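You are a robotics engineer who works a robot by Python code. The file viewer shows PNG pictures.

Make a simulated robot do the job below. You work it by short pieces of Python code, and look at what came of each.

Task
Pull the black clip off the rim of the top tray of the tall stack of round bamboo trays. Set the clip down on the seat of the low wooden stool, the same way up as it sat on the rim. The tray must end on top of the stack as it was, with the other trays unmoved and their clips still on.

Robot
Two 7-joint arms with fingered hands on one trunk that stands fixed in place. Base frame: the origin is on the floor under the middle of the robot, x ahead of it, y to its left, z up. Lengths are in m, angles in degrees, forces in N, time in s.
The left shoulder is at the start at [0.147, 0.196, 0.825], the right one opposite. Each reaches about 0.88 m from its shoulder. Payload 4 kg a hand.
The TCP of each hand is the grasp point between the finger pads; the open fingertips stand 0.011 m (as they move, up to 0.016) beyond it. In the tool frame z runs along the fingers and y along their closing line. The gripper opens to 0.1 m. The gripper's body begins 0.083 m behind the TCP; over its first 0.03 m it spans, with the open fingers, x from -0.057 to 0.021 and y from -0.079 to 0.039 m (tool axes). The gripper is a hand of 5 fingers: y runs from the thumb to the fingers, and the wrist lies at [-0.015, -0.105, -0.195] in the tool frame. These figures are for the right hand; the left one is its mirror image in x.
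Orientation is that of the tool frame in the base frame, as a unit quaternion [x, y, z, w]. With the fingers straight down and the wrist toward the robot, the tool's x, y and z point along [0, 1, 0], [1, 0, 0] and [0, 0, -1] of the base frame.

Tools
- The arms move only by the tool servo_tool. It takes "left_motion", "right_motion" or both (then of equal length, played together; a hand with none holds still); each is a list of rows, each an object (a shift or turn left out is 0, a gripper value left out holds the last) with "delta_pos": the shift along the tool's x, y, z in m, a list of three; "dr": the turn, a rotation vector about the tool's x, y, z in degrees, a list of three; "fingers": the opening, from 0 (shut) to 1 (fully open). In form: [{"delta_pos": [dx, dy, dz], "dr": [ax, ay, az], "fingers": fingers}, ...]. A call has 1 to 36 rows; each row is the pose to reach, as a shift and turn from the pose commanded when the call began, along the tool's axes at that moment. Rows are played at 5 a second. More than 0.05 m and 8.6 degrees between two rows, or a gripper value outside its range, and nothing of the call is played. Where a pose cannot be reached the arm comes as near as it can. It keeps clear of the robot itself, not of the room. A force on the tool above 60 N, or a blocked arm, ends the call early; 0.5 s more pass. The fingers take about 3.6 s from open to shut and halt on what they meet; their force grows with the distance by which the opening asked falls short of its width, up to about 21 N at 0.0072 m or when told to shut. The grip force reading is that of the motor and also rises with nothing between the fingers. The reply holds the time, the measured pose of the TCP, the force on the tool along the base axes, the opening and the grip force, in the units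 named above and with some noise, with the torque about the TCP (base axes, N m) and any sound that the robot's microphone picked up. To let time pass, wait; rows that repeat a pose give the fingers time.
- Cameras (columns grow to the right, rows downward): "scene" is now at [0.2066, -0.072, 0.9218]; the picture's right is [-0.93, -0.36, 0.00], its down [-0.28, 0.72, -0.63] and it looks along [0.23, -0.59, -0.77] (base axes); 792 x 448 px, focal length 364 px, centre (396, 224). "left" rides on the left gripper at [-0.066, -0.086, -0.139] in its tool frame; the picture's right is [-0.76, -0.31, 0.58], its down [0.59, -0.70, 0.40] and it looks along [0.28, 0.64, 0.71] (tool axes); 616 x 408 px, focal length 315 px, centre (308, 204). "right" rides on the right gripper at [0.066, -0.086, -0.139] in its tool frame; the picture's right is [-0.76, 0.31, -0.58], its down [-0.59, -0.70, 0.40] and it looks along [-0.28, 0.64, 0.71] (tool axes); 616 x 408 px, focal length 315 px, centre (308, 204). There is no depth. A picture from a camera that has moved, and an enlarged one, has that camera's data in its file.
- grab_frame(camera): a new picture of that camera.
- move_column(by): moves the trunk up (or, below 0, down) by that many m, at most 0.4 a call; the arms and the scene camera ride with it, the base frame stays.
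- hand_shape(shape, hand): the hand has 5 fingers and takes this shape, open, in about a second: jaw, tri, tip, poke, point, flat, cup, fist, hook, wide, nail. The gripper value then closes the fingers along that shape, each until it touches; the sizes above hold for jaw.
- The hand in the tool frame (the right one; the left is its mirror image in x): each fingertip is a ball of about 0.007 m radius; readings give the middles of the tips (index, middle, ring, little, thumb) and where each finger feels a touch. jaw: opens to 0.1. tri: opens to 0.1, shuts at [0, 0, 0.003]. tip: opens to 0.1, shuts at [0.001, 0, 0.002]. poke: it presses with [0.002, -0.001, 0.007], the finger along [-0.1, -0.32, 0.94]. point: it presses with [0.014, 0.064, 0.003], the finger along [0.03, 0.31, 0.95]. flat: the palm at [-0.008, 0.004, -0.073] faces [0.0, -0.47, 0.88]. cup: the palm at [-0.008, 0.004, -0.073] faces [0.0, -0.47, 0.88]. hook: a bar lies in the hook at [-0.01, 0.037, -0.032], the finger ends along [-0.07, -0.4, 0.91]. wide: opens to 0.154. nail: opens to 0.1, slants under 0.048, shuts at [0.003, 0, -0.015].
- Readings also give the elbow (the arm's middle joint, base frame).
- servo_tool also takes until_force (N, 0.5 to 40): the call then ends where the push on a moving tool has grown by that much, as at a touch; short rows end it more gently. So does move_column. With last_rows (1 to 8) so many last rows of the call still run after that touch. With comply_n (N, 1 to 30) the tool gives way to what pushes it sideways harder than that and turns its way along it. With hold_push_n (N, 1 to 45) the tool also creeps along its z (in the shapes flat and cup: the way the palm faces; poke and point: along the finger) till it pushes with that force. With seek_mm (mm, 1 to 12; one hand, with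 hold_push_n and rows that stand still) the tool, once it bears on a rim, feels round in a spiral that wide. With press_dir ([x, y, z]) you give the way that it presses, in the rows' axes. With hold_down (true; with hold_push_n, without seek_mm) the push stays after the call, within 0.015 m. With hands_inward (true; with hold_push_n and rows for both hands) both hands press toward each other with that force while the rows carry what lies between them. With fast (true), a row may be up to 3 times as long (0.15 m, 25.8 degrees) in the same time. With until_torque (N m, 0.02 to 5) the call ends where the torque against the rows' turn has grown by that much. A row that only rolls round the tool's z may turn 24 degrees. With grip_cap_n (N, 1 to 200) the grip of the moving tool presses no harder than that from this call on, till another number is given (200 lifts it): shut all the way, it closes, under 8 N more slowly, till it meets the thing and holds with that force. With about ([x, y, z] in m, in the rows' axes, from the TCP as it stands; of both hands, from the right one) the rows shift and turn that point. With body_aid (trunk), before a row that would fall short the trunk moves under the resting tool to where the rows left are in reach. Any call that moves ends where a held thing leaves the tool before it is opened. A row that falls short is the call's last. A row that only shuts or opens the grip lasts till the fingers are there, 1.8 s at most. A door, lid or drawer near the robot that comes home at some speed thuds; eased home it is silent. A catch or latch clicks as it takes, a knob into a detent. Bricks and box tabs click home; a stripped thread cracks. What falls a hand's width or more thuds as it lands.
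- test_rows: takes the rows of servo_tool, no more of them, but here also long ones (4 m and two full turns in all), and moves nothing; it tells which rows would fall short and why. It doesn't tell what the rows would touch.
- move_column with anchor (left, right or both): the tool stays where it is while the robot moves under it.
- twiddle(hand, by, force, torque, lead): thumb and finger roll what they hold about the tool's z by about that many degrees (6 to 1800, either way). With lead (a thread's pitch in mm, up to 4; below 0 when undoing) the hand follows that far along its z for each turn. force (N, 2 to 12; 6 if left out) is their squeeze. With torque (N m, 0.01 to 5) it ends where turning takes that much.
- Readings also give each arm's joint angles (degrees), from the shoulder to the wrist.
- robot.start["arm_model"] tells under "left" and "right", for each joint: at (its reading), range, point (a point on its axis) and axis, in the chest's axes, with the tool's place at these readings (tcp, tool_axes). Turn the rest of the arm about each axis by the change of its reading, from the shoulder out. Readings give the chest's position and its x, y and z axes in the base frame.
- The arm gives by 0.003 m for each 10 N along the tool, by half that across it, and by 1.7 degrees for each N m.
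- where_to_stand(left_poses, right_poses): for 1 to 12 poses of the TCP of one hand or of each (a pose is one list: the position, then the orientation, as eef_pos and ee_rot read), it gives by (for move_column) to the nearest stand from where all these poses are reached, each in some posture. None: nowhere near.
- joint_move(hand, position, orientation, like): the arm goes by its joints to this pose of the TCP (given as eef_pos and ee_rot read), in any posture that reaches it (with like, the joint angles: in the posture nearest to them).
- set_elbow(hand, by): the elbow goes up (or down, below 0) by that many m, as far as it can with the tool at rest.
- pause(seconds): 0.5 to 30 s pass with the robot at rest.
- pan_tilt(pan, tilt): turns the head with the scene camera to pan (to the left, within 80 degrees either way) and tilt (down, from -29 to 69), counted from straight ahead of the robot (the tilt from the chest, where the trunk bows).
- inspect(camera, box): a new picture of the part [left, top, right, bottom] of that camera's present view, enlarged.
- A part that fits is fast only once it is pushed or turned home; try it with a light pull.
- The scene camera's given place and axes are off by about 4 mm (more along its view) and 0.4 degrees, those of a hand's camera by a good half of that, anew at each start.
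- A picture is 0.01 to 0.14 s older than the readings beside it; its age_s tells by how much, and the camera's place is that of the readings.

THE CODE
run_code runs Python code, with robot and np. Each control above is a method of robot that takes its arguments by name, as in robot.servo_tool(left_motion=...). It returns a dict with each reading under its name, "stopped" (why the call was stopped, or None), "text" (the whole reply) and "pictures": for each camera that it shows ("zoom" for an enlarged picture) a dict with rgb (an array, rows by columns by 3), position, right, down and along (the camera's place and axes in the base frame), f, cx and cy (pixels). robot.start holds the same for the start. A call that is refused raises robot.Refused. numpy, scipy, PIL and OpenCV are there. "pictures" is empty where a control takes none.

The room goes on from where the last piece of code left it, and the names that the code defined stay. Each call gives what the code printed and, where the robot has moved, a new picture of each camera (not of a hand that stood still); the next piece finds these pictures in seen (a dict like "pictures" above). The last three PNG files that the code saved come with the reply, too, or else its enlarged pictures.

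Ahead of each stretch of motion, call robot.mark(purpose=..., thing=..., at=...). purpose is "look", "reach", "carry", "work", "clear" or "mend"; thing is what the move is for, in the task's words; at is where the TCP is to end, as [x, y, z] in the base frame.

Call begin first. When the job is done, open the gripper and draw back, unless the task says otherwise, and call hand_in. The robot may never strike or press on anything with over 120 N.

Request:
begin()

```text
The code runs in /workdir/runs/start0.
clock: 0.0
left_eef_pos: [0.3782, -0.0557, 0.4094]
left_ee_rot: [0.707, 0.707, 0.0, 0.0]
left_ft_force: [-0.4, 0.0, 0.3]
left_moment: [-0.01, -0.04, 0.01]
left_width: 0.0998
left_grip_force: 0.1
left_shape: jaw
left_fingertips: [[-0.0059, 0.0546, 0.0003], [0.0109, 0.0569, 0.0037], [0.0279, 0.058, 0.0004], [0.0437, 0.0531, -0.021], [0.0002, -0.0577, 0.0028]]
left_joint angles: [10.7, 1.8, -53.8, 127.6, -38.5, -89.9, 41.2]
left_elbow: [0.0776, 0.1826, 0.4886]
right_eef_pos: [0.269, -0.5665, 0.4052]
right_ee_rot: [0.708, 0.707, 0.0, 0.0]
right_ft_force: [-0.2, -0.1, 0.9]
right_moment: [0.0, 0.0, 0.0]
right_width: 0.1
right_grip_force: 0.1
right_shape: jaw
right_fingertips: [[0.0062, 0.0548, 0.0005], [-0.0106, 0.0569, 0.0035], [-0.0279, 0.0575, -0.0005], [-0.0437, 0.0525, -0.021], [-0.0003, -0.0583, 0.002]]
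right_joint angles: [-36.9, 33.2, 52.9, 106.0, 85.8, -47.3, -41.7]
right_elbow: [-0.0889, -0.4072, 0.6822]
trunk travel left (down, up): [-0.03, 0.716]
chest position: [0.1299, 0.0002, 0.8333]
chest axes: [[0.9028, 0.0001, -0.4301], [0.0, 1.0, 0.0002], [0.4301, -0.0002, 0.9028]]
head pan, tilt: [-68.6, 50.7]
at 0 s; pictures: scene, right, left
```

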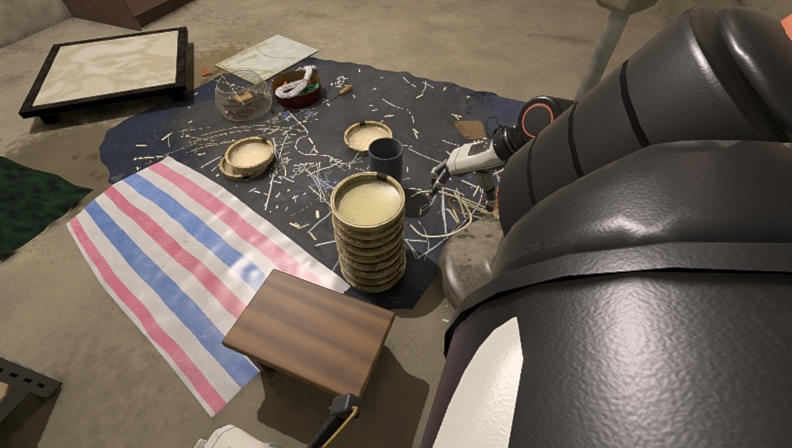

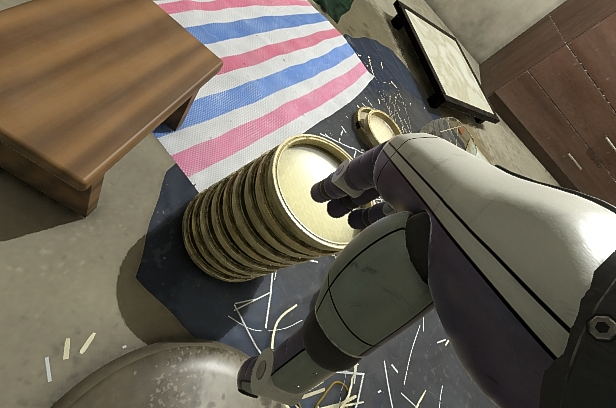

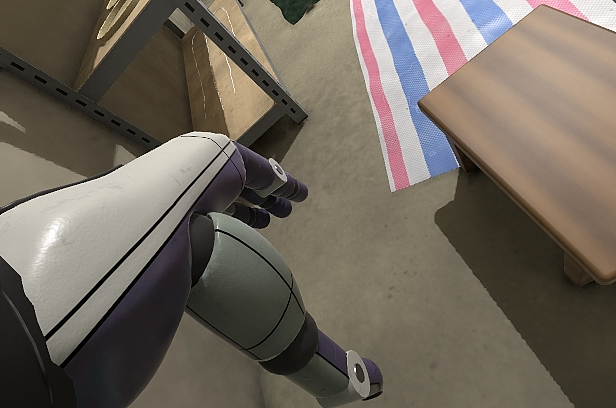

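```python
import numpy as np, json
from PIL import Image
s=robot.start
print(s.keys())
for k,p in s['pictures'].items():
    print(k,{a:(b if a!='rgb' else b.shape) for a,b in p.items()})
print(s['arm_model'])
z1=robot.inspect(camera='scene',box=[310,150,442,240])
print(z1['text'])
z2=robot.inspect(camera='scene',box=[290,150,450,310])
z3=robot.inspect(camera='right',box=[170,110,400,290])
```

```text
dict_keys(['stopped', 'text', 'clock', 'left_eef_pos', 'left_ee_rot', 'left_ft_force', 'left_moment', 'left_width', 'left_grip_force', 'left_shape', 'left_fingertips', 'left_joint angles', 'left_elbow', 'right_eef_pos', 'right_ee_rot', 'right_ft_force', 'right_moment', 'right_width', 'right_grip_force', 'right_shape', 'right_fingertips', 'right_joint angles', 'right_elbow', 'trunk travel left (down, up)', 'chest position', 'chest axes', 'head pan, tilt', 'pictures', 'arm_model'])
scene {'position': array([ 0.2066, -0.072 ,  0.9218]), 'right': array([-9.313e-01, -3.643e-01,  3.000e-04]), 'down': array([-0.2823,  0.7212, -0.6327]), 'along': array([ 0.2303, -0.5892, -0.7744]), 'f': 363.8, 'cx': 396.0, 'cy': 224.0, 'age_s': 0.027, 'rgb': (448, 792, 3)}
right {'position': array([ 0.1851, -0.4996,  0.5439]), 'right': array([ 0.3067, -0.7576,  0.5762]), 'down': array([-0.7041, -0.5879, -0.3983]), 'along': array([ 0.6405, -0.2835, -0.7137]), 'f': 314.9, 'cx': 308.0, 'cy': 204.0, 'age_s': 0.039, 'rgb': (408, 616, 3)}
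left {'position': array([ 0.2901, -0.1212,  0.549 ]), 'right': array([-0.3079, -0.7566, -0.5769]), 'down': array([-0.7034,  0.5893, -0.3974]), 'along': array([ 0.6406,  0.2834, -0.7136]), 'f': 314.9, 'cx': 308.0, 'cy': 204.0, 'age_s': 0.026, 'rgb': (408, 616, 3)}
{'left': {'at': [10.7, 1.76, -53.84, 127.57, -38.52, -89.89, 41.18], 'range': [[-66.0, 170.0], [-23.0, 147.0], [-147.0, 147.0], [2.0, 144.0], [-164.0, 164.0], [-115.0, 115.0], [-172.0, 172.0]], 'point': [[0.0196, 0.1254, 0.0002], [0.0196, 0.1963, 0.0001], [0.0388, 0.1995, -0.101], [0.1012, 0.1822, -0.3343], [0.152, 0.1013, -0.2888], [0.2273, -0.0405, -0.1452], [0.2761, -0.0405, -0.1706]], 'axis': [[-0.0001, -1.0, 0.0002], [0.9825, 0.0, 0.186], [-0.1859, -0.0305, 0.9821], [-0.7899, -0.5898, -0.1679], [-0.3498, 0.6582, -0.6666], [-0.3043, -0.7528, -0.5836], [-0.8867, 0.0, 0.4624]], 'slides': [False, False, False, False, False, False, False], 'tcp': [0.4061, -0.0555, -0.276], 'tool_axes': [[-0.0001, 1.0, -0.0002], [0.9029, 0.0002, 0.4299], [0.4299, -0.0001, -0.9029]]}, 'right': {'at': [-36.92, 33.22, 52.89, 106.05, 85.82, -47.33, -41.73], 'range': [[-66.0, 170.0], [-23.0, 147.0], [-147.0, 147.0], [2.0, 144.0], [-164.0, 164.0], [-115.0, 115.0], [-172.0, 172.0]], 'point': [[0.0196, -0.1251, 0.0002], [0.0196, -0.196, 0.0002], [-0.0321, -0.2525, -0.0687], [-0.1302, -0.4044, -0.2297], [-0.0519, -0.4757, -0.2319], [0.1322, -0.5812, -0.1947], [0.1809, -0.5812, -0.2201]], 'axis': [[-0.0001, -1.0, 0.0002], [-0.7997, 0.0002, 0.6004], [-0.5023, -0.548, -0.6689], [-0.4393, -0.5045, 0.7433], [0.8546, -0.4898, 0.1727], [-0.3082, -0.7459, -0.5905], [0.8865, -0.0001, -0.4626]], 'slides': [False, False, False, False, False, False, False], 'tcp': [0.3109, -0.5662, -0.3255], 'tool_axes': [[0.0003, 1.0, 0.0005], [0.903, -0.0005, 0.4296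], [0.4296, 0.0003, -0.903]]}}
4.98 times; it has an f, cx and cy of its own
at 0 s; pictures: 002_zoom.png, 003_zoom.png, 004_zoom.png
```

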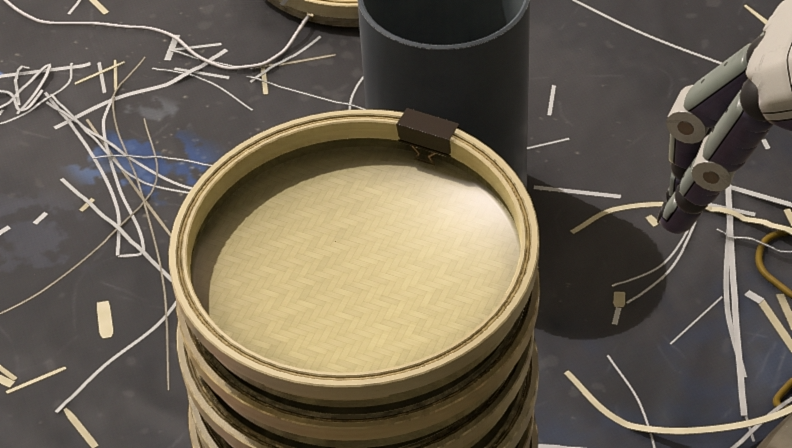

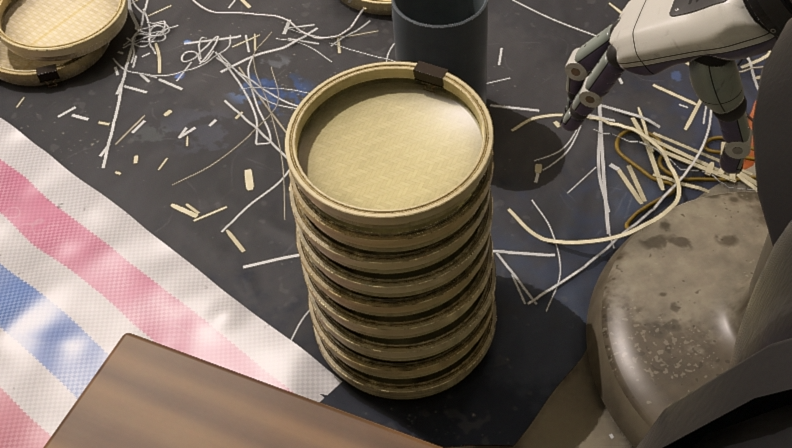

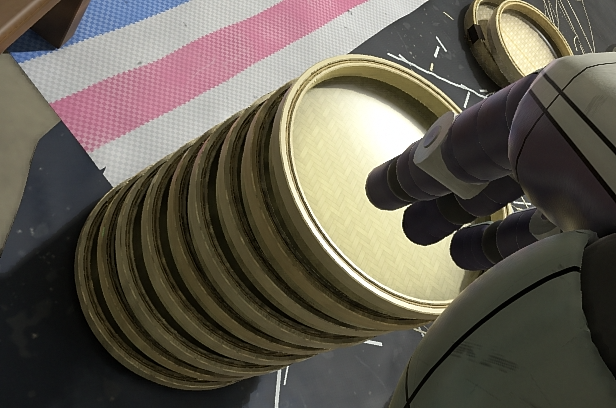

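```python
z4=robot.inspect(camera='scene',box=[364,164,400,186])
z5=robot.inspect(camera='scene',box=[210,130,290,190])
z6=robot.inspect(camera='scene',box=[200,255,420,415])
for z in (z1,z2,z3,z4,z5,z6):
    p=z['pictures']['zoom']; print({a:(b if a!='rgb' else b.shape) for a,b in p.items()})
```

```text
{'position': array([ 0.2066, -0.072 ,  0.9218]), 'right': array([-9.313e-01, -3.643e-01,  3.000e-04]), 'down': array([-0.2823,  0.7212, -0.6327]), 'along': array([ 0.2303, -0.5892, -0.7744]), 'f': 1811.0, 'cx': 495.6, 'cy': 368.4, 'age_s': 0.027, 'rgb': (448, 792, 3)}
{'position': array([ 0.2066, -0.072 ,  0.9218]), 'right': array([-9.313e-01, -3.643e-01,  3.000e-04]), 'down': array([-0.2823,  0.7212, -0.6327]), 'along': array([ 0.2303, -0.5892, -0.7744]), 'f': 1018.7, 'cx': 468.8, 'cy': 207.2, 'age_s': 0.027, 'rgb': (448, 792, 3)}
{'position': array([ 0.1851, -0.4996,  0.5439]), 'right': array([ 0.3067, -0.7576,  0.5762]), 'down': array([-0.7041, -0.5879, -0.3983]), 'along': array([ 0.6405, -0.2835, -0.7137]), 'f': 713.7, 'cx': 360.1, 'cy': 213.1, 'age_s': 0.039, 'rgb': (408, 616, 3)}
{'position': array([ 0.2066, -0.072 ,  0.9218]), 'right': array([-9.313e-01, -3.643e-01,  3.000e-04]), 'down': array([-0.2823,  0.7212, -0.6327]), 'along': array([ 0.2303, -0.5892, -0.7744]), 'f': 5821.2, 'cx': 620.0, 'cy': 1008.0, 'age_s': 0.027, 'rgb': (448, 792, 3)}
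{'position': array([ 0.2066, -0.072 ,  0.9218]), 'right': array([-9.313e-01, -3.643e-01,  3.000e-04]), 'down': array([-0.2823,  0.7212, -0.6327]), 'along': array([ 0.2303, -0.5892, -0.7744]), 'f': 2716.5, 'cx': 1486.1, 'cy': 701.9, 'age_s': 0.027, 'rgb': (448, 792, 3)}
{'position': array([ 0.2066, -0.072 ,  0.9218]), 'right': array([-9.313e-01, -3.643e-01,  3.000e-04]), 'down': array([-0.2823,  0.7212, -0.6327]), 'along': array([ 0.2303, -0.5892, -0.7744]), 'f': 1018.7, 'cx': 636.8, 'cy': -86.8, 'age_s': 0.027, 'rgb': (448, 792, 3)}
at 0 s; pictures: 005_zoom.png, 006_zoom.png, 007_zoom.png
```

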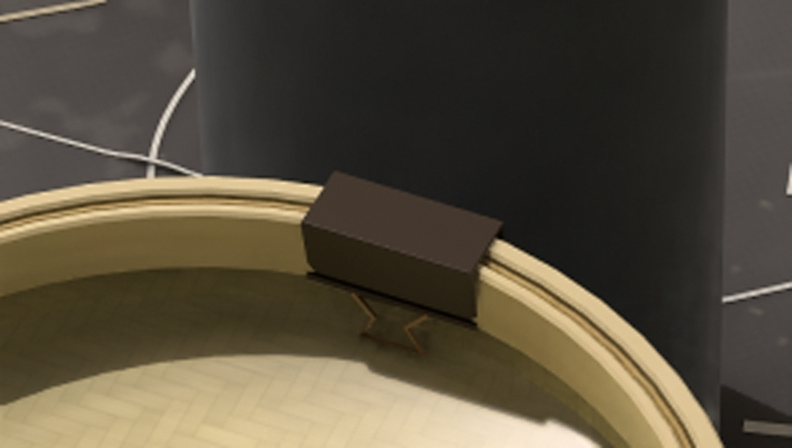

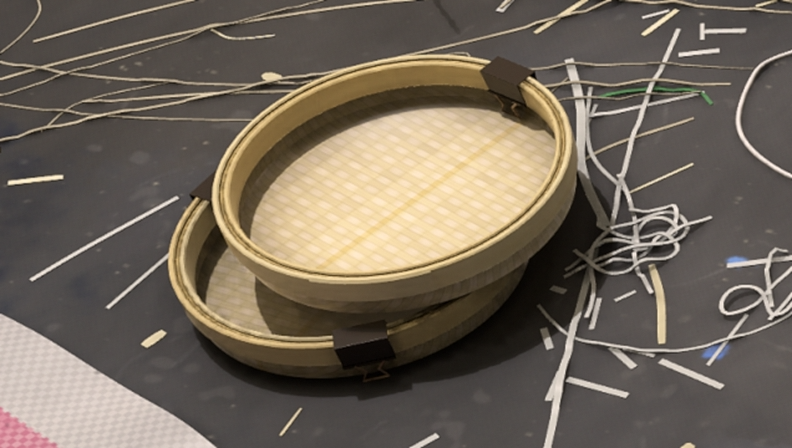

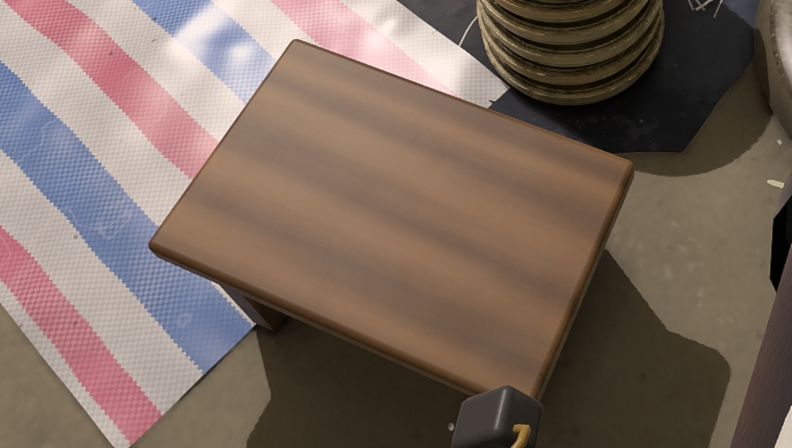

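```python
from scipy.optimize import least_squares
from scipy.spatial.transform import Rotation as Rot
import cv2
def P(z): return z['pictures']['zoom']
def ray(p,u,v):
    d=p['along']+p['right']*(u-p['cx'])/p['f']+p['down']*(v-p['cy'])/p['f']
    return np.array(p['position']),d/np.linalg.norm(d)
def proj(p,X):
    d=np.array(X)-p['position']
    zz=d@p['along']
    return np.stack([p['cx']+p['f']*(d@p['right'])/zz,p['cy']+p['f']*(d@p['down'])/zz],-1)
def onz(p,u,v,z):
    o,d=ray(p,u,v); return o+d*(z-o[2])/d[2]
def tri(*obs):
    A=np.zeros((3,3));b=np.zeros(3)
    rs=[ray(*o) for o in obs]
    for o,d in rs:
        M=np.eye(3)-np.outer(d,d);A+=M;b+=M@o
    X=np.linalg.solve(A,b)
    return X,[float(np.linalg.norm(np.cross(X-o,d))) for o,d in rs]
np.set_printoptions(precision=4,suppress=True)
S=s['pictures']
print('stool corner far-x/-y', tri((P(z6),295,40),(S['right'],222,62),(S['left'],543,5)))
print('stool corner near-x/-y', tri((P(z6),634,163),(S['right'],84,183)))
print('stool corner far-x/+y', tri((P(z6),149,244),(S['left'],418,102)))
z7=robot.inspect(camera='right',box=[260,120,390,260])
z8=robot.inspect(camera='right',box=[0,0,260,230])
z9=robot.inspect(camera='left',box=[400,0,616,300])
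```

```text
stool corner far-x/-y (array([ 0.6514, -0.3994,  0.1738]), [0.0029761710714957634, 0.0011190927602165012, 0.0029353815897295806])
stool corner near-x/-y (array([ 0.339 , -0.4013,  0.1796]), [0.0018686304464953678, 0.0018686304464954754])
stool corner far-x/+y (array([ 0.6522, -0.2063,  0.1749]), [0.0033050839842906853, 0.0033050839842906706])
at 0 s; pictures: 008_zoom.png, 009_zoom.png, 010_zoom.png
```

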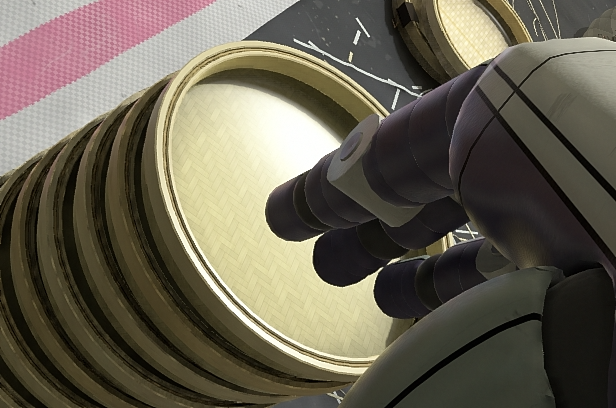

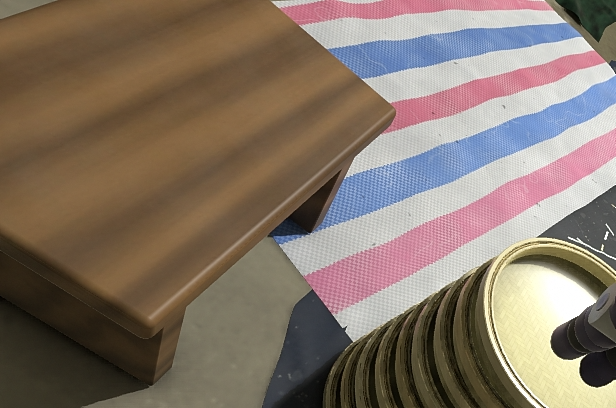

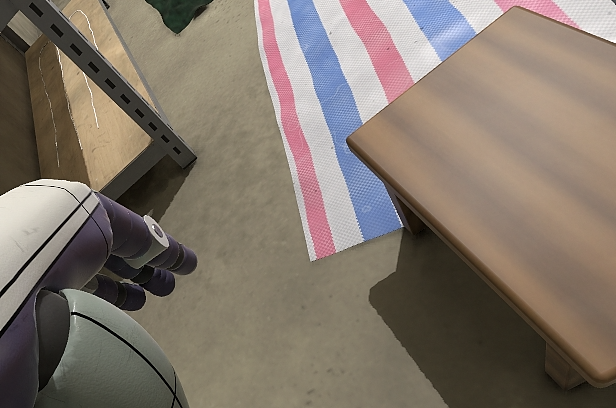

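```python
def up(p,name,box=None,k=2,pts=None,grid=None):
    im=Image.fromarray(np.array(p['rgb']).astype(np.uint8))
    if box is None: box=(0,0,im.width,im.height)
    im=im.crop(box).resize(((box[2]-box[0])*k,(box[3]-box[1])*k),Image.BICUBIC)
    a=np.array(im)
    if pts is not None:
        for pp,col in pts:
            for u,v in np.atleast_2d(pp):
                cv2.circle(a,(int(round((u-box[0])*k)),int(round((v-box[1])*k))),1,col,-1)
    Image.fromarray(a).save(name)
# dark mid line of rim
sc=[(178,255),(200,196),(260,143),(330,120),(380,117),(480,149),(520,198),(530,245),(505,310),(440,361),(350,378),(260,362),(200,319)]
rc=[(163,145),(178,85),(210,56),(250,47),(300,58),(350,87),(175,214),(215,283),(270,337),(320,361),(355,364)]
def res(x):
    r=[]
    for p,pts in ((P(z1),sc),(P(z7),rc)):
        for u,v in pts:
            X=onz(p,u,v,x[2]); r.append(np.hypot(*(X[:2]-x[:2]))-x[3])
    return r
f=least_squares(res,[.4,-.6,.3,.07]);print(f.x,np.array(f.fun))
C=f.x
def circ(c,r,z,n=120):
    t=np.linspace(0,2*np.pi,n);return np.c_[c[0]+r*np.cos(t),c[1]+r*np.sin(t),np.full(n,z)]
up(P(z1),'a.png',box=(140,80,580,440),k=3,pts=[(proj(P(z1),circ(C,C[3],C[2])),(255,0,0))])
up(P(z7),'b.png',box=(100,20,500,400),k=3,pts=[(proj(P(z7),circ(C,C[3],C[2])),(255,0,0))])
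for dz in (0.001,0.003):
  cs=np.array([onz(P(z4),u,v,C[2]+dz) for u,v in [(335,171),(503,222),(473,273),(302,222)]])
  print(cs,cs.mean(0),np.linalg.norm(cs-np.roll(cs,1,0),axis=1), np.hypot(*(cs.mean(0)[:2]-C[:2])))
```

```text
[ 0.5069 -0.6419  0.2415  0.0904] [ 0.0002 -0.001   0.0008  0.0022  0.0032  0.0029  0.0001 -0.0006 -0.0005
  0.0012 -0.0001  0.0004  0.0008  0.0018  0.0019  0.0008 -0.0007 -0.0029
 -0.0041  0.0016 -0.0003 -0.001  -0.0024 -0.0045]
[[ 0.5212 -0.743   0.2425]
 [ 0.4897 -0.7417  0.2425]
 [ 0.4897 -0.7283  0.2425]
 [ 0.5214 -0.7293  0.2425]] [ 0.5055 -0.7356  0.2425] [0.0137 0.0315 0.0134 0.0317] 0.09371402021846559
[[ 0.5202 -0.741   0.2445]
 [ 0.4889 -0.7397  0.2445]
 [ 0.4889 -0.7264  0.2445]
 [ 0.5205 -0.7274  0.2445]] [ 0.5046 -0.7336  0.2445] [0.0136 0.0314 0.0133 0.0316] 0.09177797978194192
at 0 s; pictures: a.png, b.png
```

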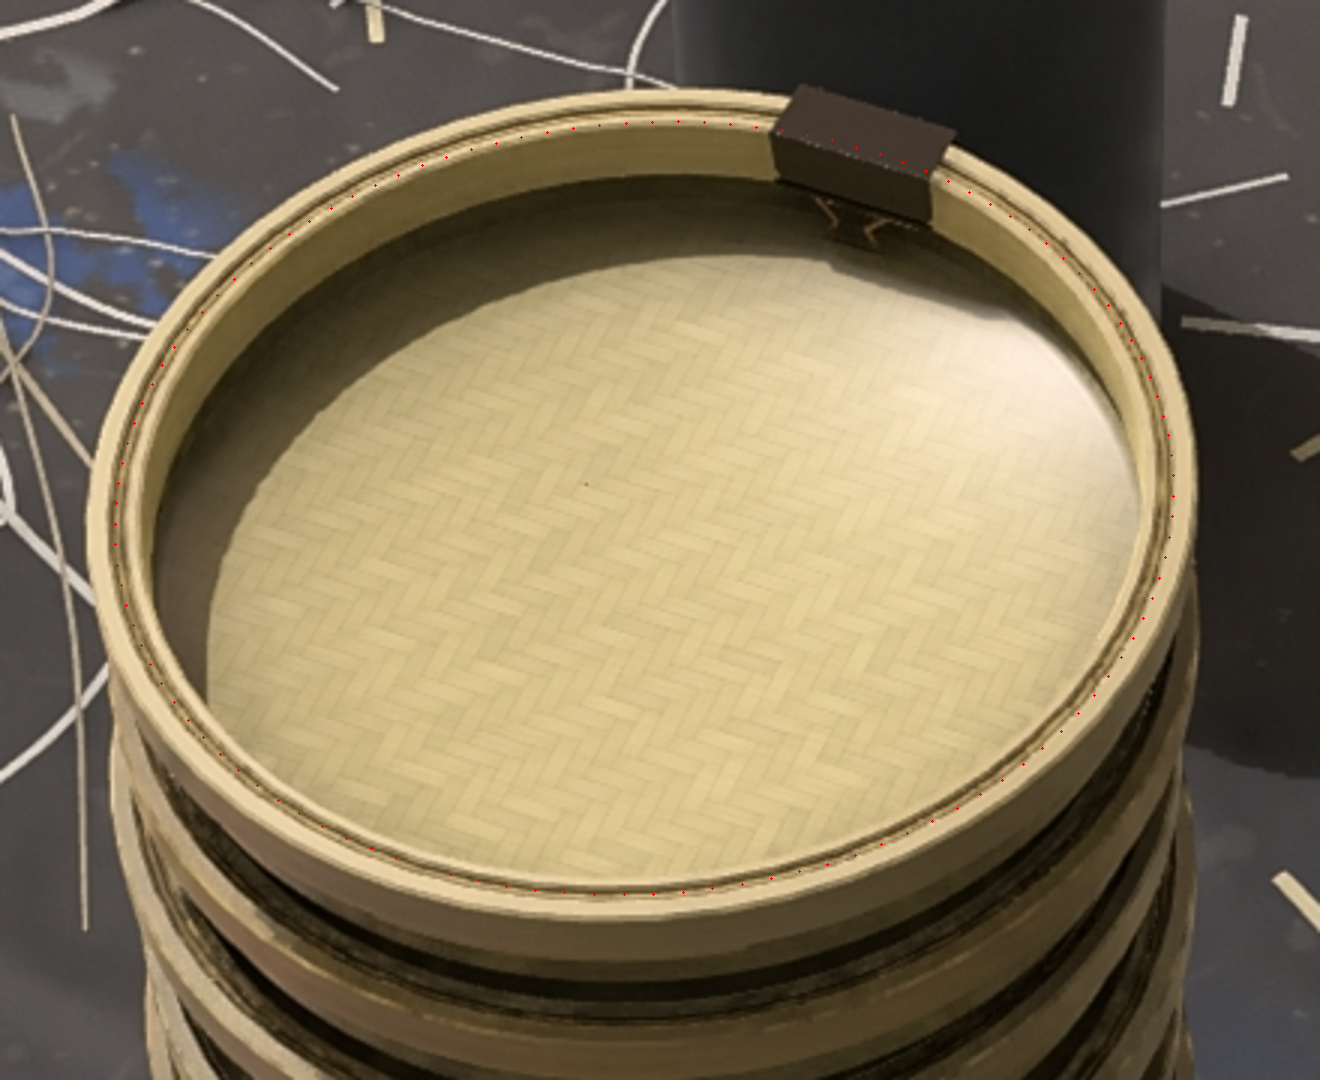

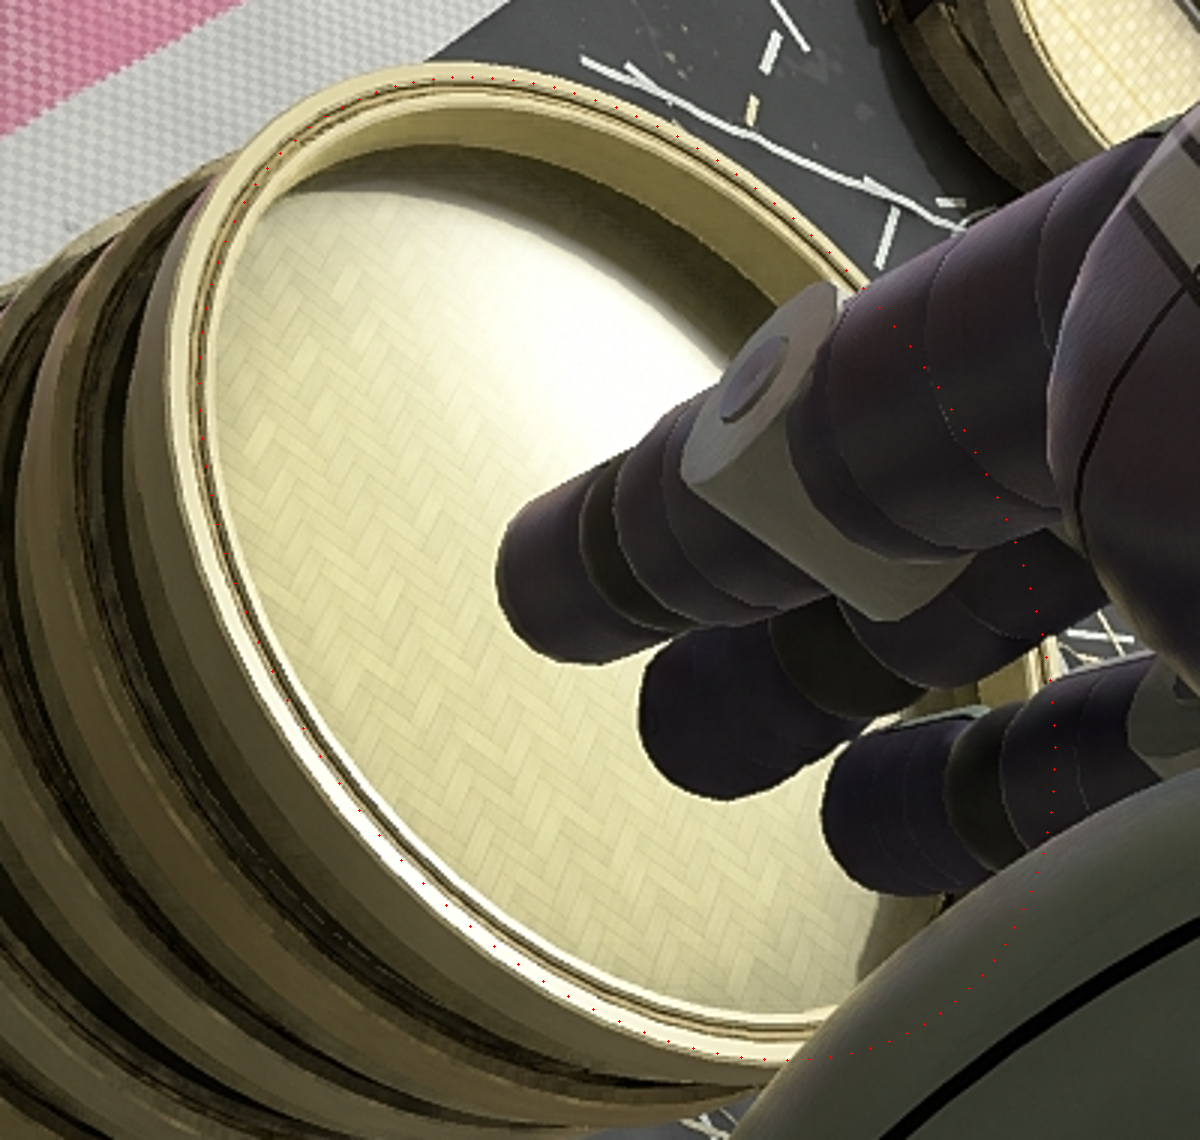

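```python
def fromup(pts,box,k): return [((u+.5)/k+box[0],(v+.5)/k+box[1]) for u,v in pts]
sc=fromup([(119,540),(130,425),(200,305),(320,203),(470,138),(600,111),(720,107),(1010,203),(1100,290),(1155,400),(1165,510),(1130,635),(1040,750),(900,840),(770,878),(620,889),(480,877),(340,835),(220,751),(150,650)],(140,80),3)
rc=fromup([(195,380),(213,270),(268,173),(350,108),(470,82),(600,105),(720,165),(820,253),(217,520),(270,650),(345,775),(450,890),(580,977),(700,1019),(790,1026)],(100,20),3)
for z in (0.24,0.25,0.26,0.27):
  for p,pts in ((P(z1),sc),(P(z7),rc)):
    X=np.array([onz(p,u,v,z) for u,v in pts])
    f=least_squares(lambda x:np.hypot(X[:,0]-x[0],X[:,1]-x[1])-x[2],[.5,-.6,.09]);print(z,f.x,np.abs(f.fun).max())
za=robot.inspect(camera='scene',box=[400,150,520,270])
zb=robot.inspect(camera='right',box=[120,150,360,360])
zc=robot.inspect(camera='scene',box=[320,230,450,330])
```

```text
0.24 [ 0.5083 -0.6447  0.0914] 0.0017203719243115145
0.24 [ 0.509  -0.6396  0.0881] 0.0011188558440850954
0.25 [ 0.5039 -0.6363  0.09  ] 0.0016951392738037835
0.25 [ 0.4983 -0.635   0.0852] 0.001082038919843653
0.26 [ 0.4994 -0.6279  0.0887] 0.0016699065382613093
0.26 [ 0.4877 -0.6304  0.0823] 0.0010452220686031355
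0.27 [ 0.495  -0.6195  0.0874] 0.0016446737516239984
0.27 [ 0.477  -0.6258  0.0794] 0.0010084054884479526
at 0 s; pictures: 011_zoom.png, 012_zoom.png, 013_zoom.png
```

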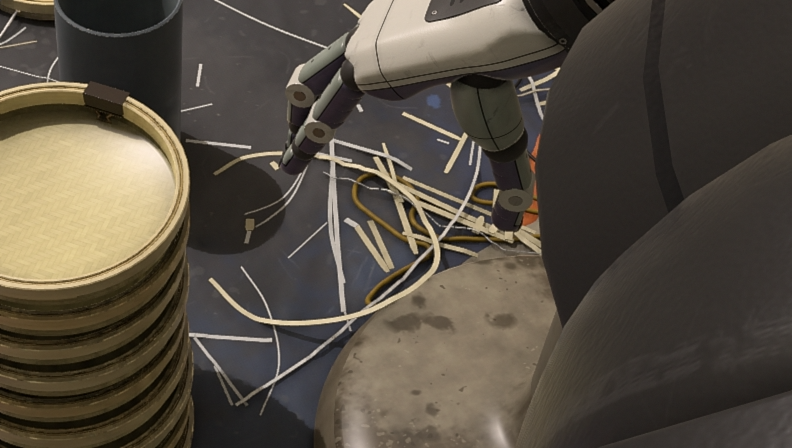

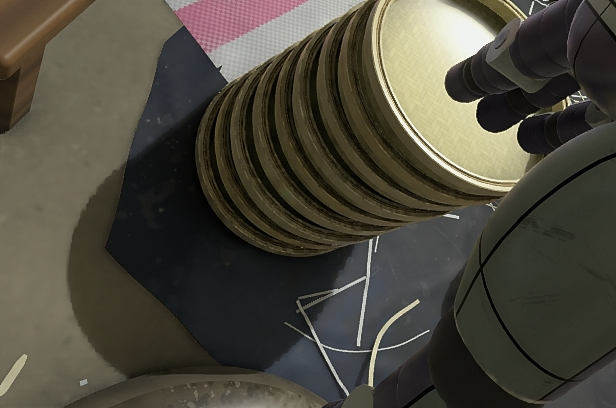

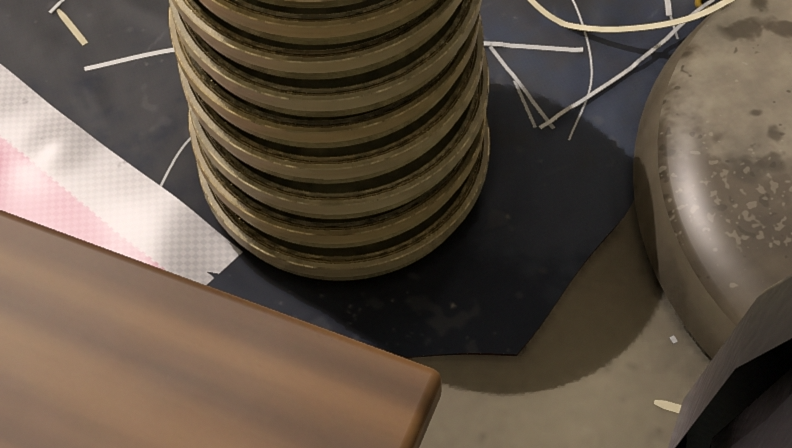

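```python
def Rq(q): return Rot.from_quat(q).as_matrix()
def corr(p,x):
    q=dict(p); R=Rot.from_rotvec(x[3:6]).as_matrix()
    q['position']=p['position']+x[:3]
    for k in('right','down','along'): q[k]=R@p[k]
    return q
tips=np.array(s['right_eef_pos'])+np.array(s['right_fingertips'])@Rq(s['right_ee_rot']).T
print(proj(P(za),tips))
feats=[((zc,518,354),(zb,106,246),.002),((zc,582,49),(zb,359,345),.003),((zc,570,139),(zb,285,322),.003),((zc,674,340),(zb,83,383),.001),((za,211,280),(zb,418,301),.003),((za,241,267),(zb,429,331),.003),((zc,207,272),(zb,221,65),.003)]
for a,b,z in feats:
    print(tri((P(a[0]),*a[1:]),(P(b[0]),*b[1:])))
def resid(x):
    cs,cr=x[:6],x[6:12]; r=[]
    r+=list(cs[:3]/.004)+list(cs[3:]/np.radians(.4))+list(cr[:3]/.0025)+list(cr[3:]/np.radians(.25))
    for a,b,z in feats:
        A=onz(corr(P(a[0]),cs),*a[1:],z);B=onz(corr(P(b[0]),cr),*b[1:],z)
        r+=list((A-B)[:2]/.002)
    c=x[12:15];rad=x[15];n=np.array([x[16],x[17],1]);n=n/np.linalg.norm(n)
    for p,pts in ((corr(P(z1),cs),sc),(corr(P(z7),cr),rc)):
        for u,v in pts:
            o,d=ray(p,u,v);X=o+d*((c-o)@n)/(d@n)
            r.append((np.linalg.norm(X-c)-rad)/.0005)
    r+=list((proj(corr(P(za),cs),tips[4])-[507,220])/3)+list((proj(corr(P(za),cs),tips[0])-[292,162])/3)
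    return np.array(r)
f=least_squares(resid,np.r_[np.zeros(12),.507,-.64,.24,.09,0,0],x_scale=.01)
print(f.x,f.fun)
cov=np.linalg.inv(f.jac.T@f.jac);print(np.sqrt(np.diag(cov)))
BA=f.x
```

```text
[[287.3948 165.8855]
 [292.9341 147.6468]
 [302.2559 120.8806]
 [323.2871  76.388 ]
 [502.0436 217.9207]]
(array([ 0.3291, -0.5015,  0.017 ]), [0.0021028861822295864, 0.00210288618222953])
(array([ 0.362 , -0.7262,  0.0251]), [0.0003944964033156001, 0.0003944964033155827])
(array([ 0.3471, -0.6554,  0.0226]), [0.0009068942269217625, 0.0009068942269216056])
(array([ 0.2442, -0.546 ,  0.0134]), [0.001851480387784861, 0.001851480387784926])
(array([ 0.4294, -0.7686,  0.0229]), [0.0003565949952305756, 0.0003565949952306695])
(array([ 0.4103, -0.7921,  0.0217]), [0.0007143217528676236, 0.0007143217528676582])
(array([ 0.5278, -0.4841,  0.0127]), [0.0001060670923851605, 0.0001060670923851684])
[ 0.0046 -0.0019 -0.001   0.0023  0.0053  0.0028 -0.006  -0.0005  0.0006
 -0.0031 -0.0023  0.0009  0.5109 -0.6442  0.2356  0.0901 -0.0046  0.0249] [ 1.1497 -0.4737 -0.2574  0.3337  0.7646  0.3954 -2.38   -0.1839  0.224
 -0.7149 -0.5241  0.2138 -0.638  -0.8568  0.2078 -0.0005  0.0898 -0.3563
  0.4447 -0.4458  0.212   0.5155  0.8899  0.5667  0.4064 -0.091   0.0719
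  1.2693  0.3057 -0.134  -1.0185 -0.2596  1.0361  1.0784 -0.0008 -0.6867
 -0.7819  0.6368  1.6384  2.0174  0.1662 -2.0879 -1.1569  0.9497  0.7363
 -0.3559  1.0471  0.0621 -1.2781 -0.8886 -0.2314  0.7856  1.4146 -2.0084
  0.0523 -1.1559 -0.1276  0.5956 -0.0318 -0.6443 -1.015   0.6077 -0.7585
  0.4577  0.7689]
[0.0026 0.003  0.0028 0.0034 0.0038 0.0041 0.0014 0.0018 0.0017 0.0034
 0.0034 0.0037 0.0018 0.0021 0.002  0.0004 0.0043 0.0043]
at 0 s; pictures: none, as the robot has not moved
```

```python
def Rtool(yaw,tilt=0,pitch=0):
    # yaw 0: tool y along +x. tilt about the tool y, pitch about the tool x
    R0=np.array([[0,1,0],[1,0,0],[0,0,-1.]]).T
    return Rot.from_euler('z',yaw,degrees=True).as_matrix()@R0@Rot.from_euler('y',tilt,degrees=True).as_matrix()@Rot.from_euler('x',pitch,degrees=True).as_matrix()
def pose(p,R): return [float(v) for v in list(p)+list(Rot.from_matrix(R).as_quat())]
clip=np.array([.508,-.736,.237])
for t in (0,5,10,15,20,30):
  for pit in (0,-10):
    R=Rtool(-90,t,pit)
    try:
        r=robot.where_to_stand(right_poses=[pose(clip,R)]);print(t,pit,R[:,2],r['text'])
    except robot.Refused as e: print(t,e)
for yaw,pit in ((-65,-25),(-65,-35),(-65,-10)):
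    R=Rtool(yaw,0,pit)
    print(R[:,2],robot.where_to_stand(left_poses=[pose([.455,-.52,.25],R)])['text'])
print(robot.where_to_stand(right_poses=[pose([.47,-.31,.2],Rtool(-90,10))])['text'])
print(robot.where_to_stand(right_poses=[pose([.47,-.31,.2],Rtool(-45,0))])['text'])
```

```text
0 0 [ 0.  0. -1.] by: None
0 -10 [ 0.     -0.1736 -0.9848] by: None
5 0 [ 0.0872  0.     -0.9962] by: None
5 -10 [ 0.0858 -0.1736 -0.9811] by: None
10 0 [ 0.1736  0.     -0.9848] by: None
10 -10 [ 0.171  -0.1736 -0.9698] by: None
15 0 [ 0.2588  0.     -0.9659] by: None
15 -10 [ 0.2549 -0.1736 -0.9513] by: None
20 0 [ 0.342   0.     -0.9397] by: None
20 -10 [ 0.3368 -0.1736 -0.9254] by: None
30 0 [ 0.5    0.    -0.866] by: None
30 -10 [ 0.4924 -0.1736 -0.8529] by: None
[ 0.1786 -0.383  -0.9063] by: None
[ 0.2424 -0.5198 -0.8192] by: None
[ 0.0734 -0.1574 -0.9848] by: None
by: 0.0
by: 0.0
at 0 s; pictures: scene
```

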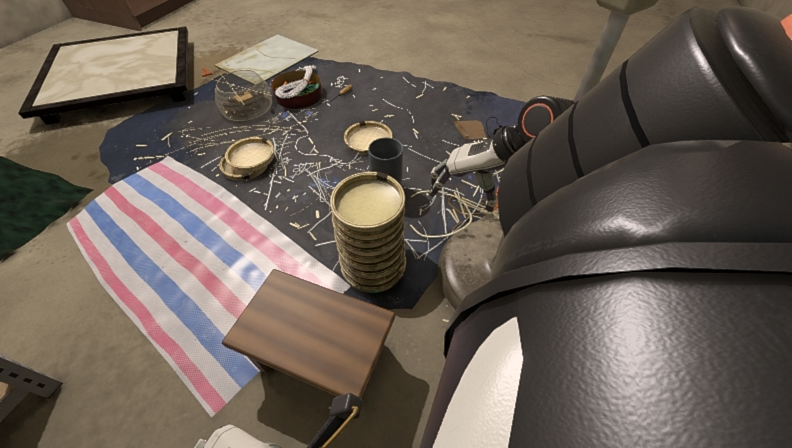

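```python
AM=s['arm_model']
def fk(hand,q,cp=None,ca=None):
    m=AM[hand]
    cp=np.array(s['chest position'] if cp is None else cp);ca=np.array(s['chest axes'] if ca is None else ca).T
    R=np.eye(3);t=np.zeros(3);pts=[]
    for i in range(7):
        p=np.array(m['point'][i]);a=np.array(m['axis'][i]);a=a/np.linalg.norm(a)
        pts.append(cp+ca@(R@p+t))
        Ri=Rot.from_rotvec(a*np.radians(q[i]-m['at'][i])).as_matrix()
        t=t+R@(p-Ri@p);R=R@Ri
    return cp+ca@(R@np.array(m['tcp'])+t),ca@R@np.array(m['tool_axes']).T,np.array(pts)
p,R,pts=fk('right',AM['right']['at']);print(p,R,pts)
for e in (2,10,20,30,40):
    q=list(AM['right']['at']);q[3]=e;_,_,pp=fk('right',q);print(e,np.linalg.norm(pp[5]-pp[1]))
def rel(p0,R0,p,R):
    return {'delta_pos':[float(v) for v in R0.T@(np.array(p)-p0)],'dr':[float(v) for v in Rot.from_matrix(R0.T@R).as_rotvec(degrees=True)]}
p0=np.array(s['right_eef_pos']);R0=Rq(s['right_ee_rot'])
for yaw,t,pit in ((-90,0,0),(-90,15,0),(-90,25,-10),(-90,30,-15),(-60,0,-20)):
    r=robot.test_rows(right_motion=[rel(p0,R0,clip+[0,0,.06],Rtool(yaw,t,pit)),rel(p0,R0,clip,Rtool(yaw,t,pit))]);print(yaw,t,pit,r['text'])
```

```text
[ 0.2706 -0.5659  0.4056] [[ 0.0005  1.     -0.0005]
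 [ 1.     -0.0005  0.0005]
 [ 0.0005 -0.0005 -1.    ]] [[ 0.1477 -0.1249  0.825 ]
 [ 0.1477 -0.1958  0.825 ]
 [ 0.0714 -0.2523  0.785 ]
 [-0.0864 -0.4042  0.6818]
 [-0.0167 -0.4755  0.6462]
 [ 0.1655 -0.5809  0.6005]
 [ 0.1986 -0.5809  0.5567]]
2 0.661062131306961
10 0.6628958416400035
20 0.6606539601944267
30 0.653392130027902
40 0.6411659425797974
-90 0 0 right hand would fall short: row 2 (row 2: the arm is stretched; short by 0.03 m and 0.0 degrees; no clear posture reaches the last pose from here; with body_aid the robot looks for a place from which the rows are in reach)
right fingertips at the last pose, as now bent (base frame): [[0.515, -0.79, 0.237], [0.498, -0.793, 0.233], [0.481, -0.793, 0.237], [0.466, -0.789, 0.258], [0.509, -0.678, 0.234]]
-90 15 0 every row is in reach
right fingertips at the last pose, as now bent (base frame): [[0.515, -0.79, 0.239], [0.499, -0.793, 0.23], [0.482, -0.793, 0.23], [0.462, -0.789, 0.246], [0.51, -0.678, 0.234]]
-90 25 -10 every row is in reach
right fingertips at the last pose, as now bent (base frame): [[0.51, -0.79, 0.248], [0.496, -0.792, 0.238], [0.479, -0.792, 0.234], [0.457, -0.784, 0.246], [0.514, -0.679, 0.225]]
-90 30 -15 every row is in reach
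right fingertips at the last pose, as now bent (base frame): [[0.507, -0.789, 0.253], [0.494, -0.792, 0.241], [0.477, -0.791, 0.236], [0.455, -0.781, 0.245], [0.518, -0.68, 0.222]]
-60 0 -20 every row is in reach
right fingertips at the last pose, as now bent (base frame): [[0.54, -0.777, 0.256], [0.527, -0.789, 0.253], [0.512, -0.796, 0.257], [0.493, -0.794, 0.275], [0.482, -0.689, 0.215]]
at 0 s; pictures: scene
```

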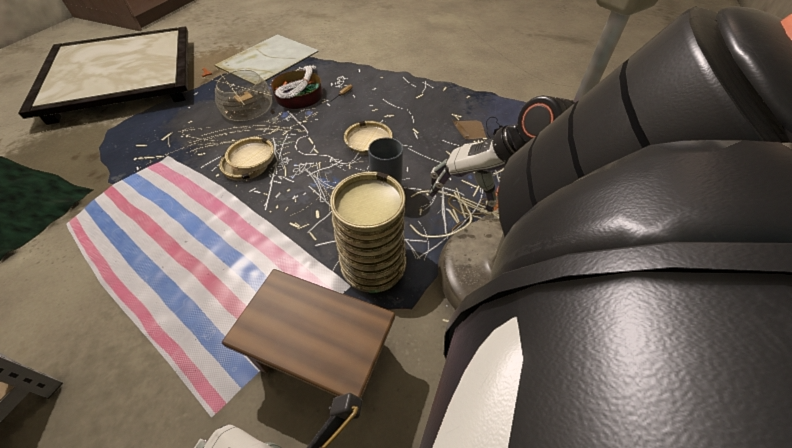

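```python
import re
sh=np.array([.1477,-.1958,.825])
for t,pit in ((5,0),(10,0),(10,-5),(10,-10),(15,0),(15,-5),(15,-10),(20,0),(20,-5),(20,-10),(25,0),(25,-5)):
    R=Rtool(-90,t,pit)
    dz=[.06,.02,.01,0,-.005,-.01,-.015,-.02,-.03]
    r=robot.test_rows(right_motion=[rel(p0,R0,clip+[0,0,d],R) for d in dz])
    w=clip+R@np.array([-.015,-.105,-.195])
    print(t,pit,round(np.linalg.norm(w-sh),4),r['text'].split('\n')[0][:260])
```

```text
5 0 0.6733 right hand would fall short: row 3, 4, 5, 6, 7, 8, 9 (row 3: the arm is stretched; short by 0.007 m and 0.0 degrees; no clear posture reaches the last pose from here; with body_aid the robot looks for a place from which the rows are in reach)
10 0 0.6674 right hand would fall short: row 4, 5, 6, 7, 8, 9 (row 4: the arm is stretched; short by 0.007 m and 0.0 degrees; no clear posture reaches the last pose from here; with body_aid the robot looks for a place from which the rows are in reach)
10 -5 0.6634 right hand would fall short: row 5, 6, 7, 8, 9 (row 5: the arm is stretched; short by 0.006 m and 0.0 degrees; no clear posture reaches the last pose from here; with body_aid the robot looks for a place from which the rows are in reach)
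10 -10 0.6616 right hand would fall short: row 6, 7, 8, 9 (row 6: the arm is stretched; short by 0.007 m and 0.0 degrees; no clear posture reaches the last pose from here; with body_aid the robot looks for a place from which the rows are in reach)
15 0 0.6629 right hand would fall short: row 5, 6, 7, 8, 9 (row 5: the arm is stretched; short by 0.004 m and 0.0 degrees; no clear posture reaches the last pose from here; with body_aid the robot looks for a place from which the rows are in reach)
15 -5 0.6593 right hand would fall short: row 7, 8, 9 (row 7: the arm is stretched; short by 0.007 m and 0.0 degrees; no clear posture reaches the last pose from here; with body_aid the robot looks for a place from which the rows are in reach)
15 -10 0.6577 right hand would fall short: row 7, 8, 9 (row 7: the arm is stretched; short by 0.006 m and 0.0 degrees; no clear posture reaches the last pose from here; with body_aid the robot looks for a place from which the rows are in reach)
20 0 0.66 right hand would fall short: row 6, 7, 8, 9 (row 6: the arm is stretched; short by 0.004 m and 0.0 degrees; no clear posture reaches the last pose from here; with body_aid the robot looks for a place from which the rows are in reach)
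20 -5 0.6565 right hand would fall short: row 7, 8, 9 (row 7: the arm is stretched; short by 0.004 m and 0.0 degrees; no clear posture reaches the last pose from here; with body_aid the robot looks for a place from which the rows are in reach)
20 -10 0.6552 right hand would fall short: row 8, 9 (row 8: the arm is stretched; short by 0.007 m and 0.0 degrees; no clear posture reaches the last pose from here; with body_aid the robot looks for a place from which the rows are in reach)
25 0 0.6585 right hand would fall short: row 7, 8, 9 (row 7: the arm is stretched; short by 0.006 m and 0.0 degrees; no clear posture reaches the last pose from here; with body_aid the robot looks for a place from which the rows are in reach)
25 -5 0.6552 right hand would fall short: row 8, 9 (row 8: the arm is stretched; short by 0.006 m and 0.0 degrees; no clear posture reaches the last pose from here; with body_aid the robot looks for a place from which the rows are in reach)
at 0 s; pictures: scene
```

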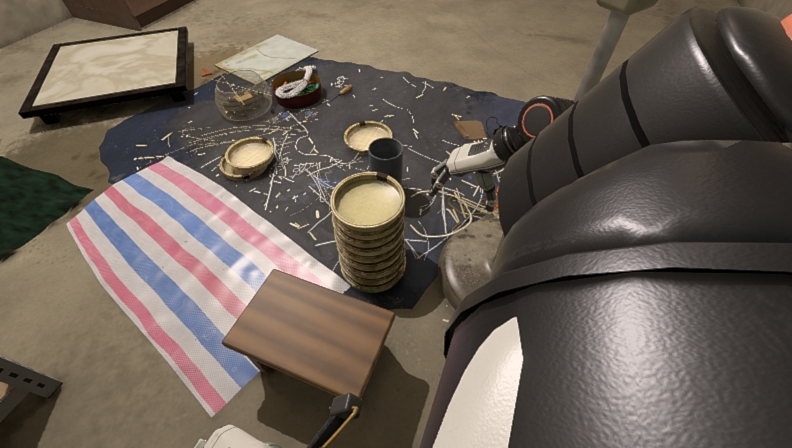

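```python
robot.mark(purpose='reach',thing='black clip on the top tray',at=[.508,-.736,.237])
r=robot.move_column(by=-0.03);print(r['text'])
last=r
```

```text
clock: 1.1
left_eef_pos: [0.3773, -0.0563, 0.3801]
left_ee_rot: [0.707, 0.707, -0.001, -0.001]
left_ft_force: [0.1, 0.2, -0.7]
left_moment: [0.01, 0.02, 0.04]
left_width: 0.0998
left_grip_force: 0.1
left_shape: jaw
left_fingertips: [[-0.0059, 0.0546, 0.0003], [0.0109, 0.0569, 0.0037], [0.0279, 0.058, 0.0004], [0.0437, 0.0531, -0.021], [0.0002, -0.0577, 0.0028]]
left_joint angles: [11.4, 1.8, -54.7, 128.6, -40.3, -89.6, 41.1]
left_elbow: [0.074, 0.1811, 0.4603]
right_eef_pos: [0.2695, -0.5665, 0.3757]
right_ee_rot: [0.707, 0.707, -0.001, -0.002]
right_ft_force: [0.3, 0.7, 0.0]
right_moment: [0.01, 0.0, -0.02]
right_width: 0.1
right_grip_force: 0.0
right_shape: jaw
right_fingertips: [[0.0062, 0.0548, 0.0005], [-0.0106, 0.0569, 0.0035], [-0.0279, 0.0575, -0.0005], [-0.0437, 0.0525, -0.021], [-0.0003, -0.0583, 0.002]]
right_joint angles: [-31.4, 29.5, 55.3, 106.2, 84.4, -52.1, -44.1]
right_elbow: [-0.0805, -0.3854, 0.6362]
trunk travel left (down, up): [0.0, 0.746]
chest position: [0.1428, -0.0005, 0.8036]
chest axes: [[0.8814, 0.0001, -0.4723], [0.0, 1.0, 0.0002], [0.4723, -0.0002, 0.8814]]
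head pan, tilt: [-68.6, 50.7]
at 1 s; pictures: scene, right, left
```

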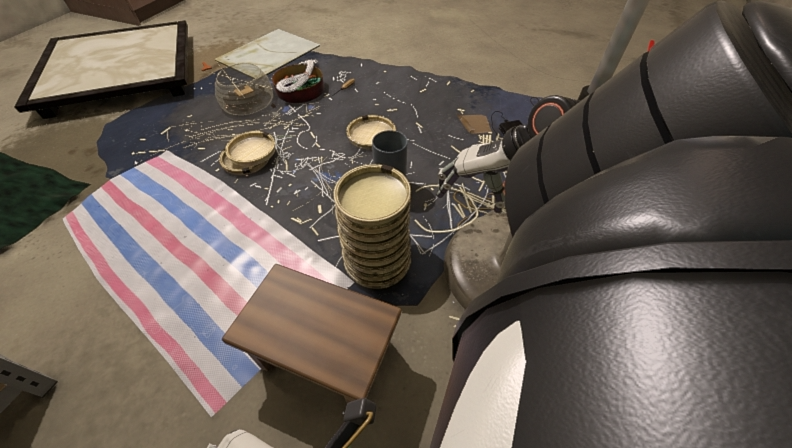

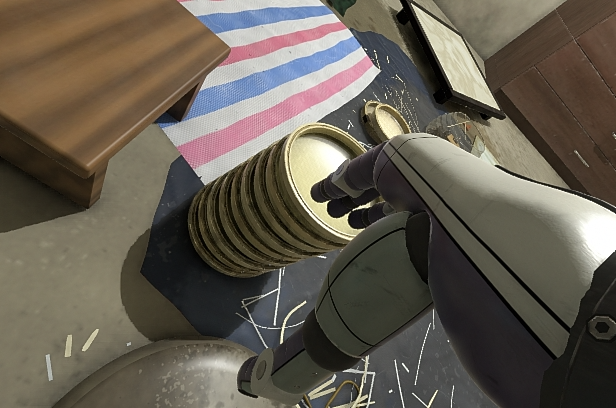

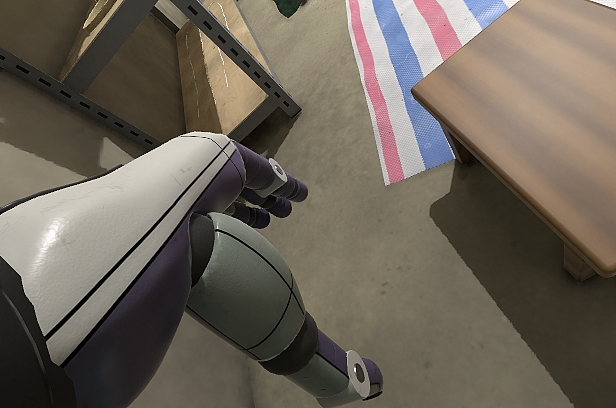

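```python
p0=np.array(last['right_eef_pos']);R0=Rq(last['right_ee_rot'])
_,_,pts=fk('right',last['right_joint angles'],last['chest position'],last['chest axes']);sh=pts[1]
_,_,ptl=fk('left',last['left_joint angles'],last['chest position'],last['chest axes']);shl=ptl[1]
print(sh,shl,np.linalg.norm(shl-[.472,-.553,.24]))
for t,pit in ((0,0),(5,0),(10,0),(10,-5),(15,0)):
    R=Rtool(-90,t,pit)
    dz=[.06,.02,.01,0,-.005,-.01,-.015,-.02,-.03,-.04]
    r=robot.test_rows(right_motion=[rel(p0,R0,clip+[0,0,d],R) for d in dz])
    w=clip+R@np.array([-.015,-.105,-.195])
    print(t,pit,round(np.linalg.norm(w-sh),4),r['text'].split('\n')[0][:160])
pl=np.array(last['left_eef_pos']);Rl=Rq(last['left_ee_rot'])
print(robot.test_rows(left_motion=[rel(pl,Rl,[.47,-.55,.25],Rtool(-67,0,-28))])['text'])
ref1=robot.inspect(camera='scene',box=[315,145,447,235])
ref2=robot.inspect(camera='scene',box=[295,145,455,305])
ref3=robot.inspect(camera='scene',box=[368,158,404,180])
```

```text
[ 0.1602 -0.1965  0.7945] [0.1601 0.1958 0.7945] 0.982551764123149
0 0 0.6565 right hand would fall short: row 8, 9, 10 (row 8: joint 4 at its end (1 is at the shoulder); short by 0.006 m and 0.0 degrees; no clear posture reaches the last
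5 0 0.6492 right hand would fall short: row 9, 10 (row 9: the arm is stretched; short by 0.003 m and 0.0 degrees; no clear posture reaches the last pose from here; with bo
10 0 0.6432 right hand would fall short: row 10 (row 10: the arm is stretched; short by 0.005 m and 0.0 degrees; no clear posture reaches the last pose from here; with body
10 -5 0.6387 every row is in reach
15 0 0.6387 every row is in reach
left hand would fall short: row 1 (row 1: joint 2 at its end (1 is at the shoulder); short by 0.152 m and 21.0 degrees; no clear posture reaches the last pose from here; with body_aid the robot looks for a place from which the rows are in reach)
left fingertips at the last pose, as now bent (base frame): [[0.484, -0.596, 0.276], [0.501, -0.593, 0.273], [0.516, -0.585, 0.277], [0.524, -0.566, 0.293], [0.451, -0.503, 0.22]]
at 1 s; pictures: scene, 059_zoom.png, 060_zoom.png, 061_zoom.png
```

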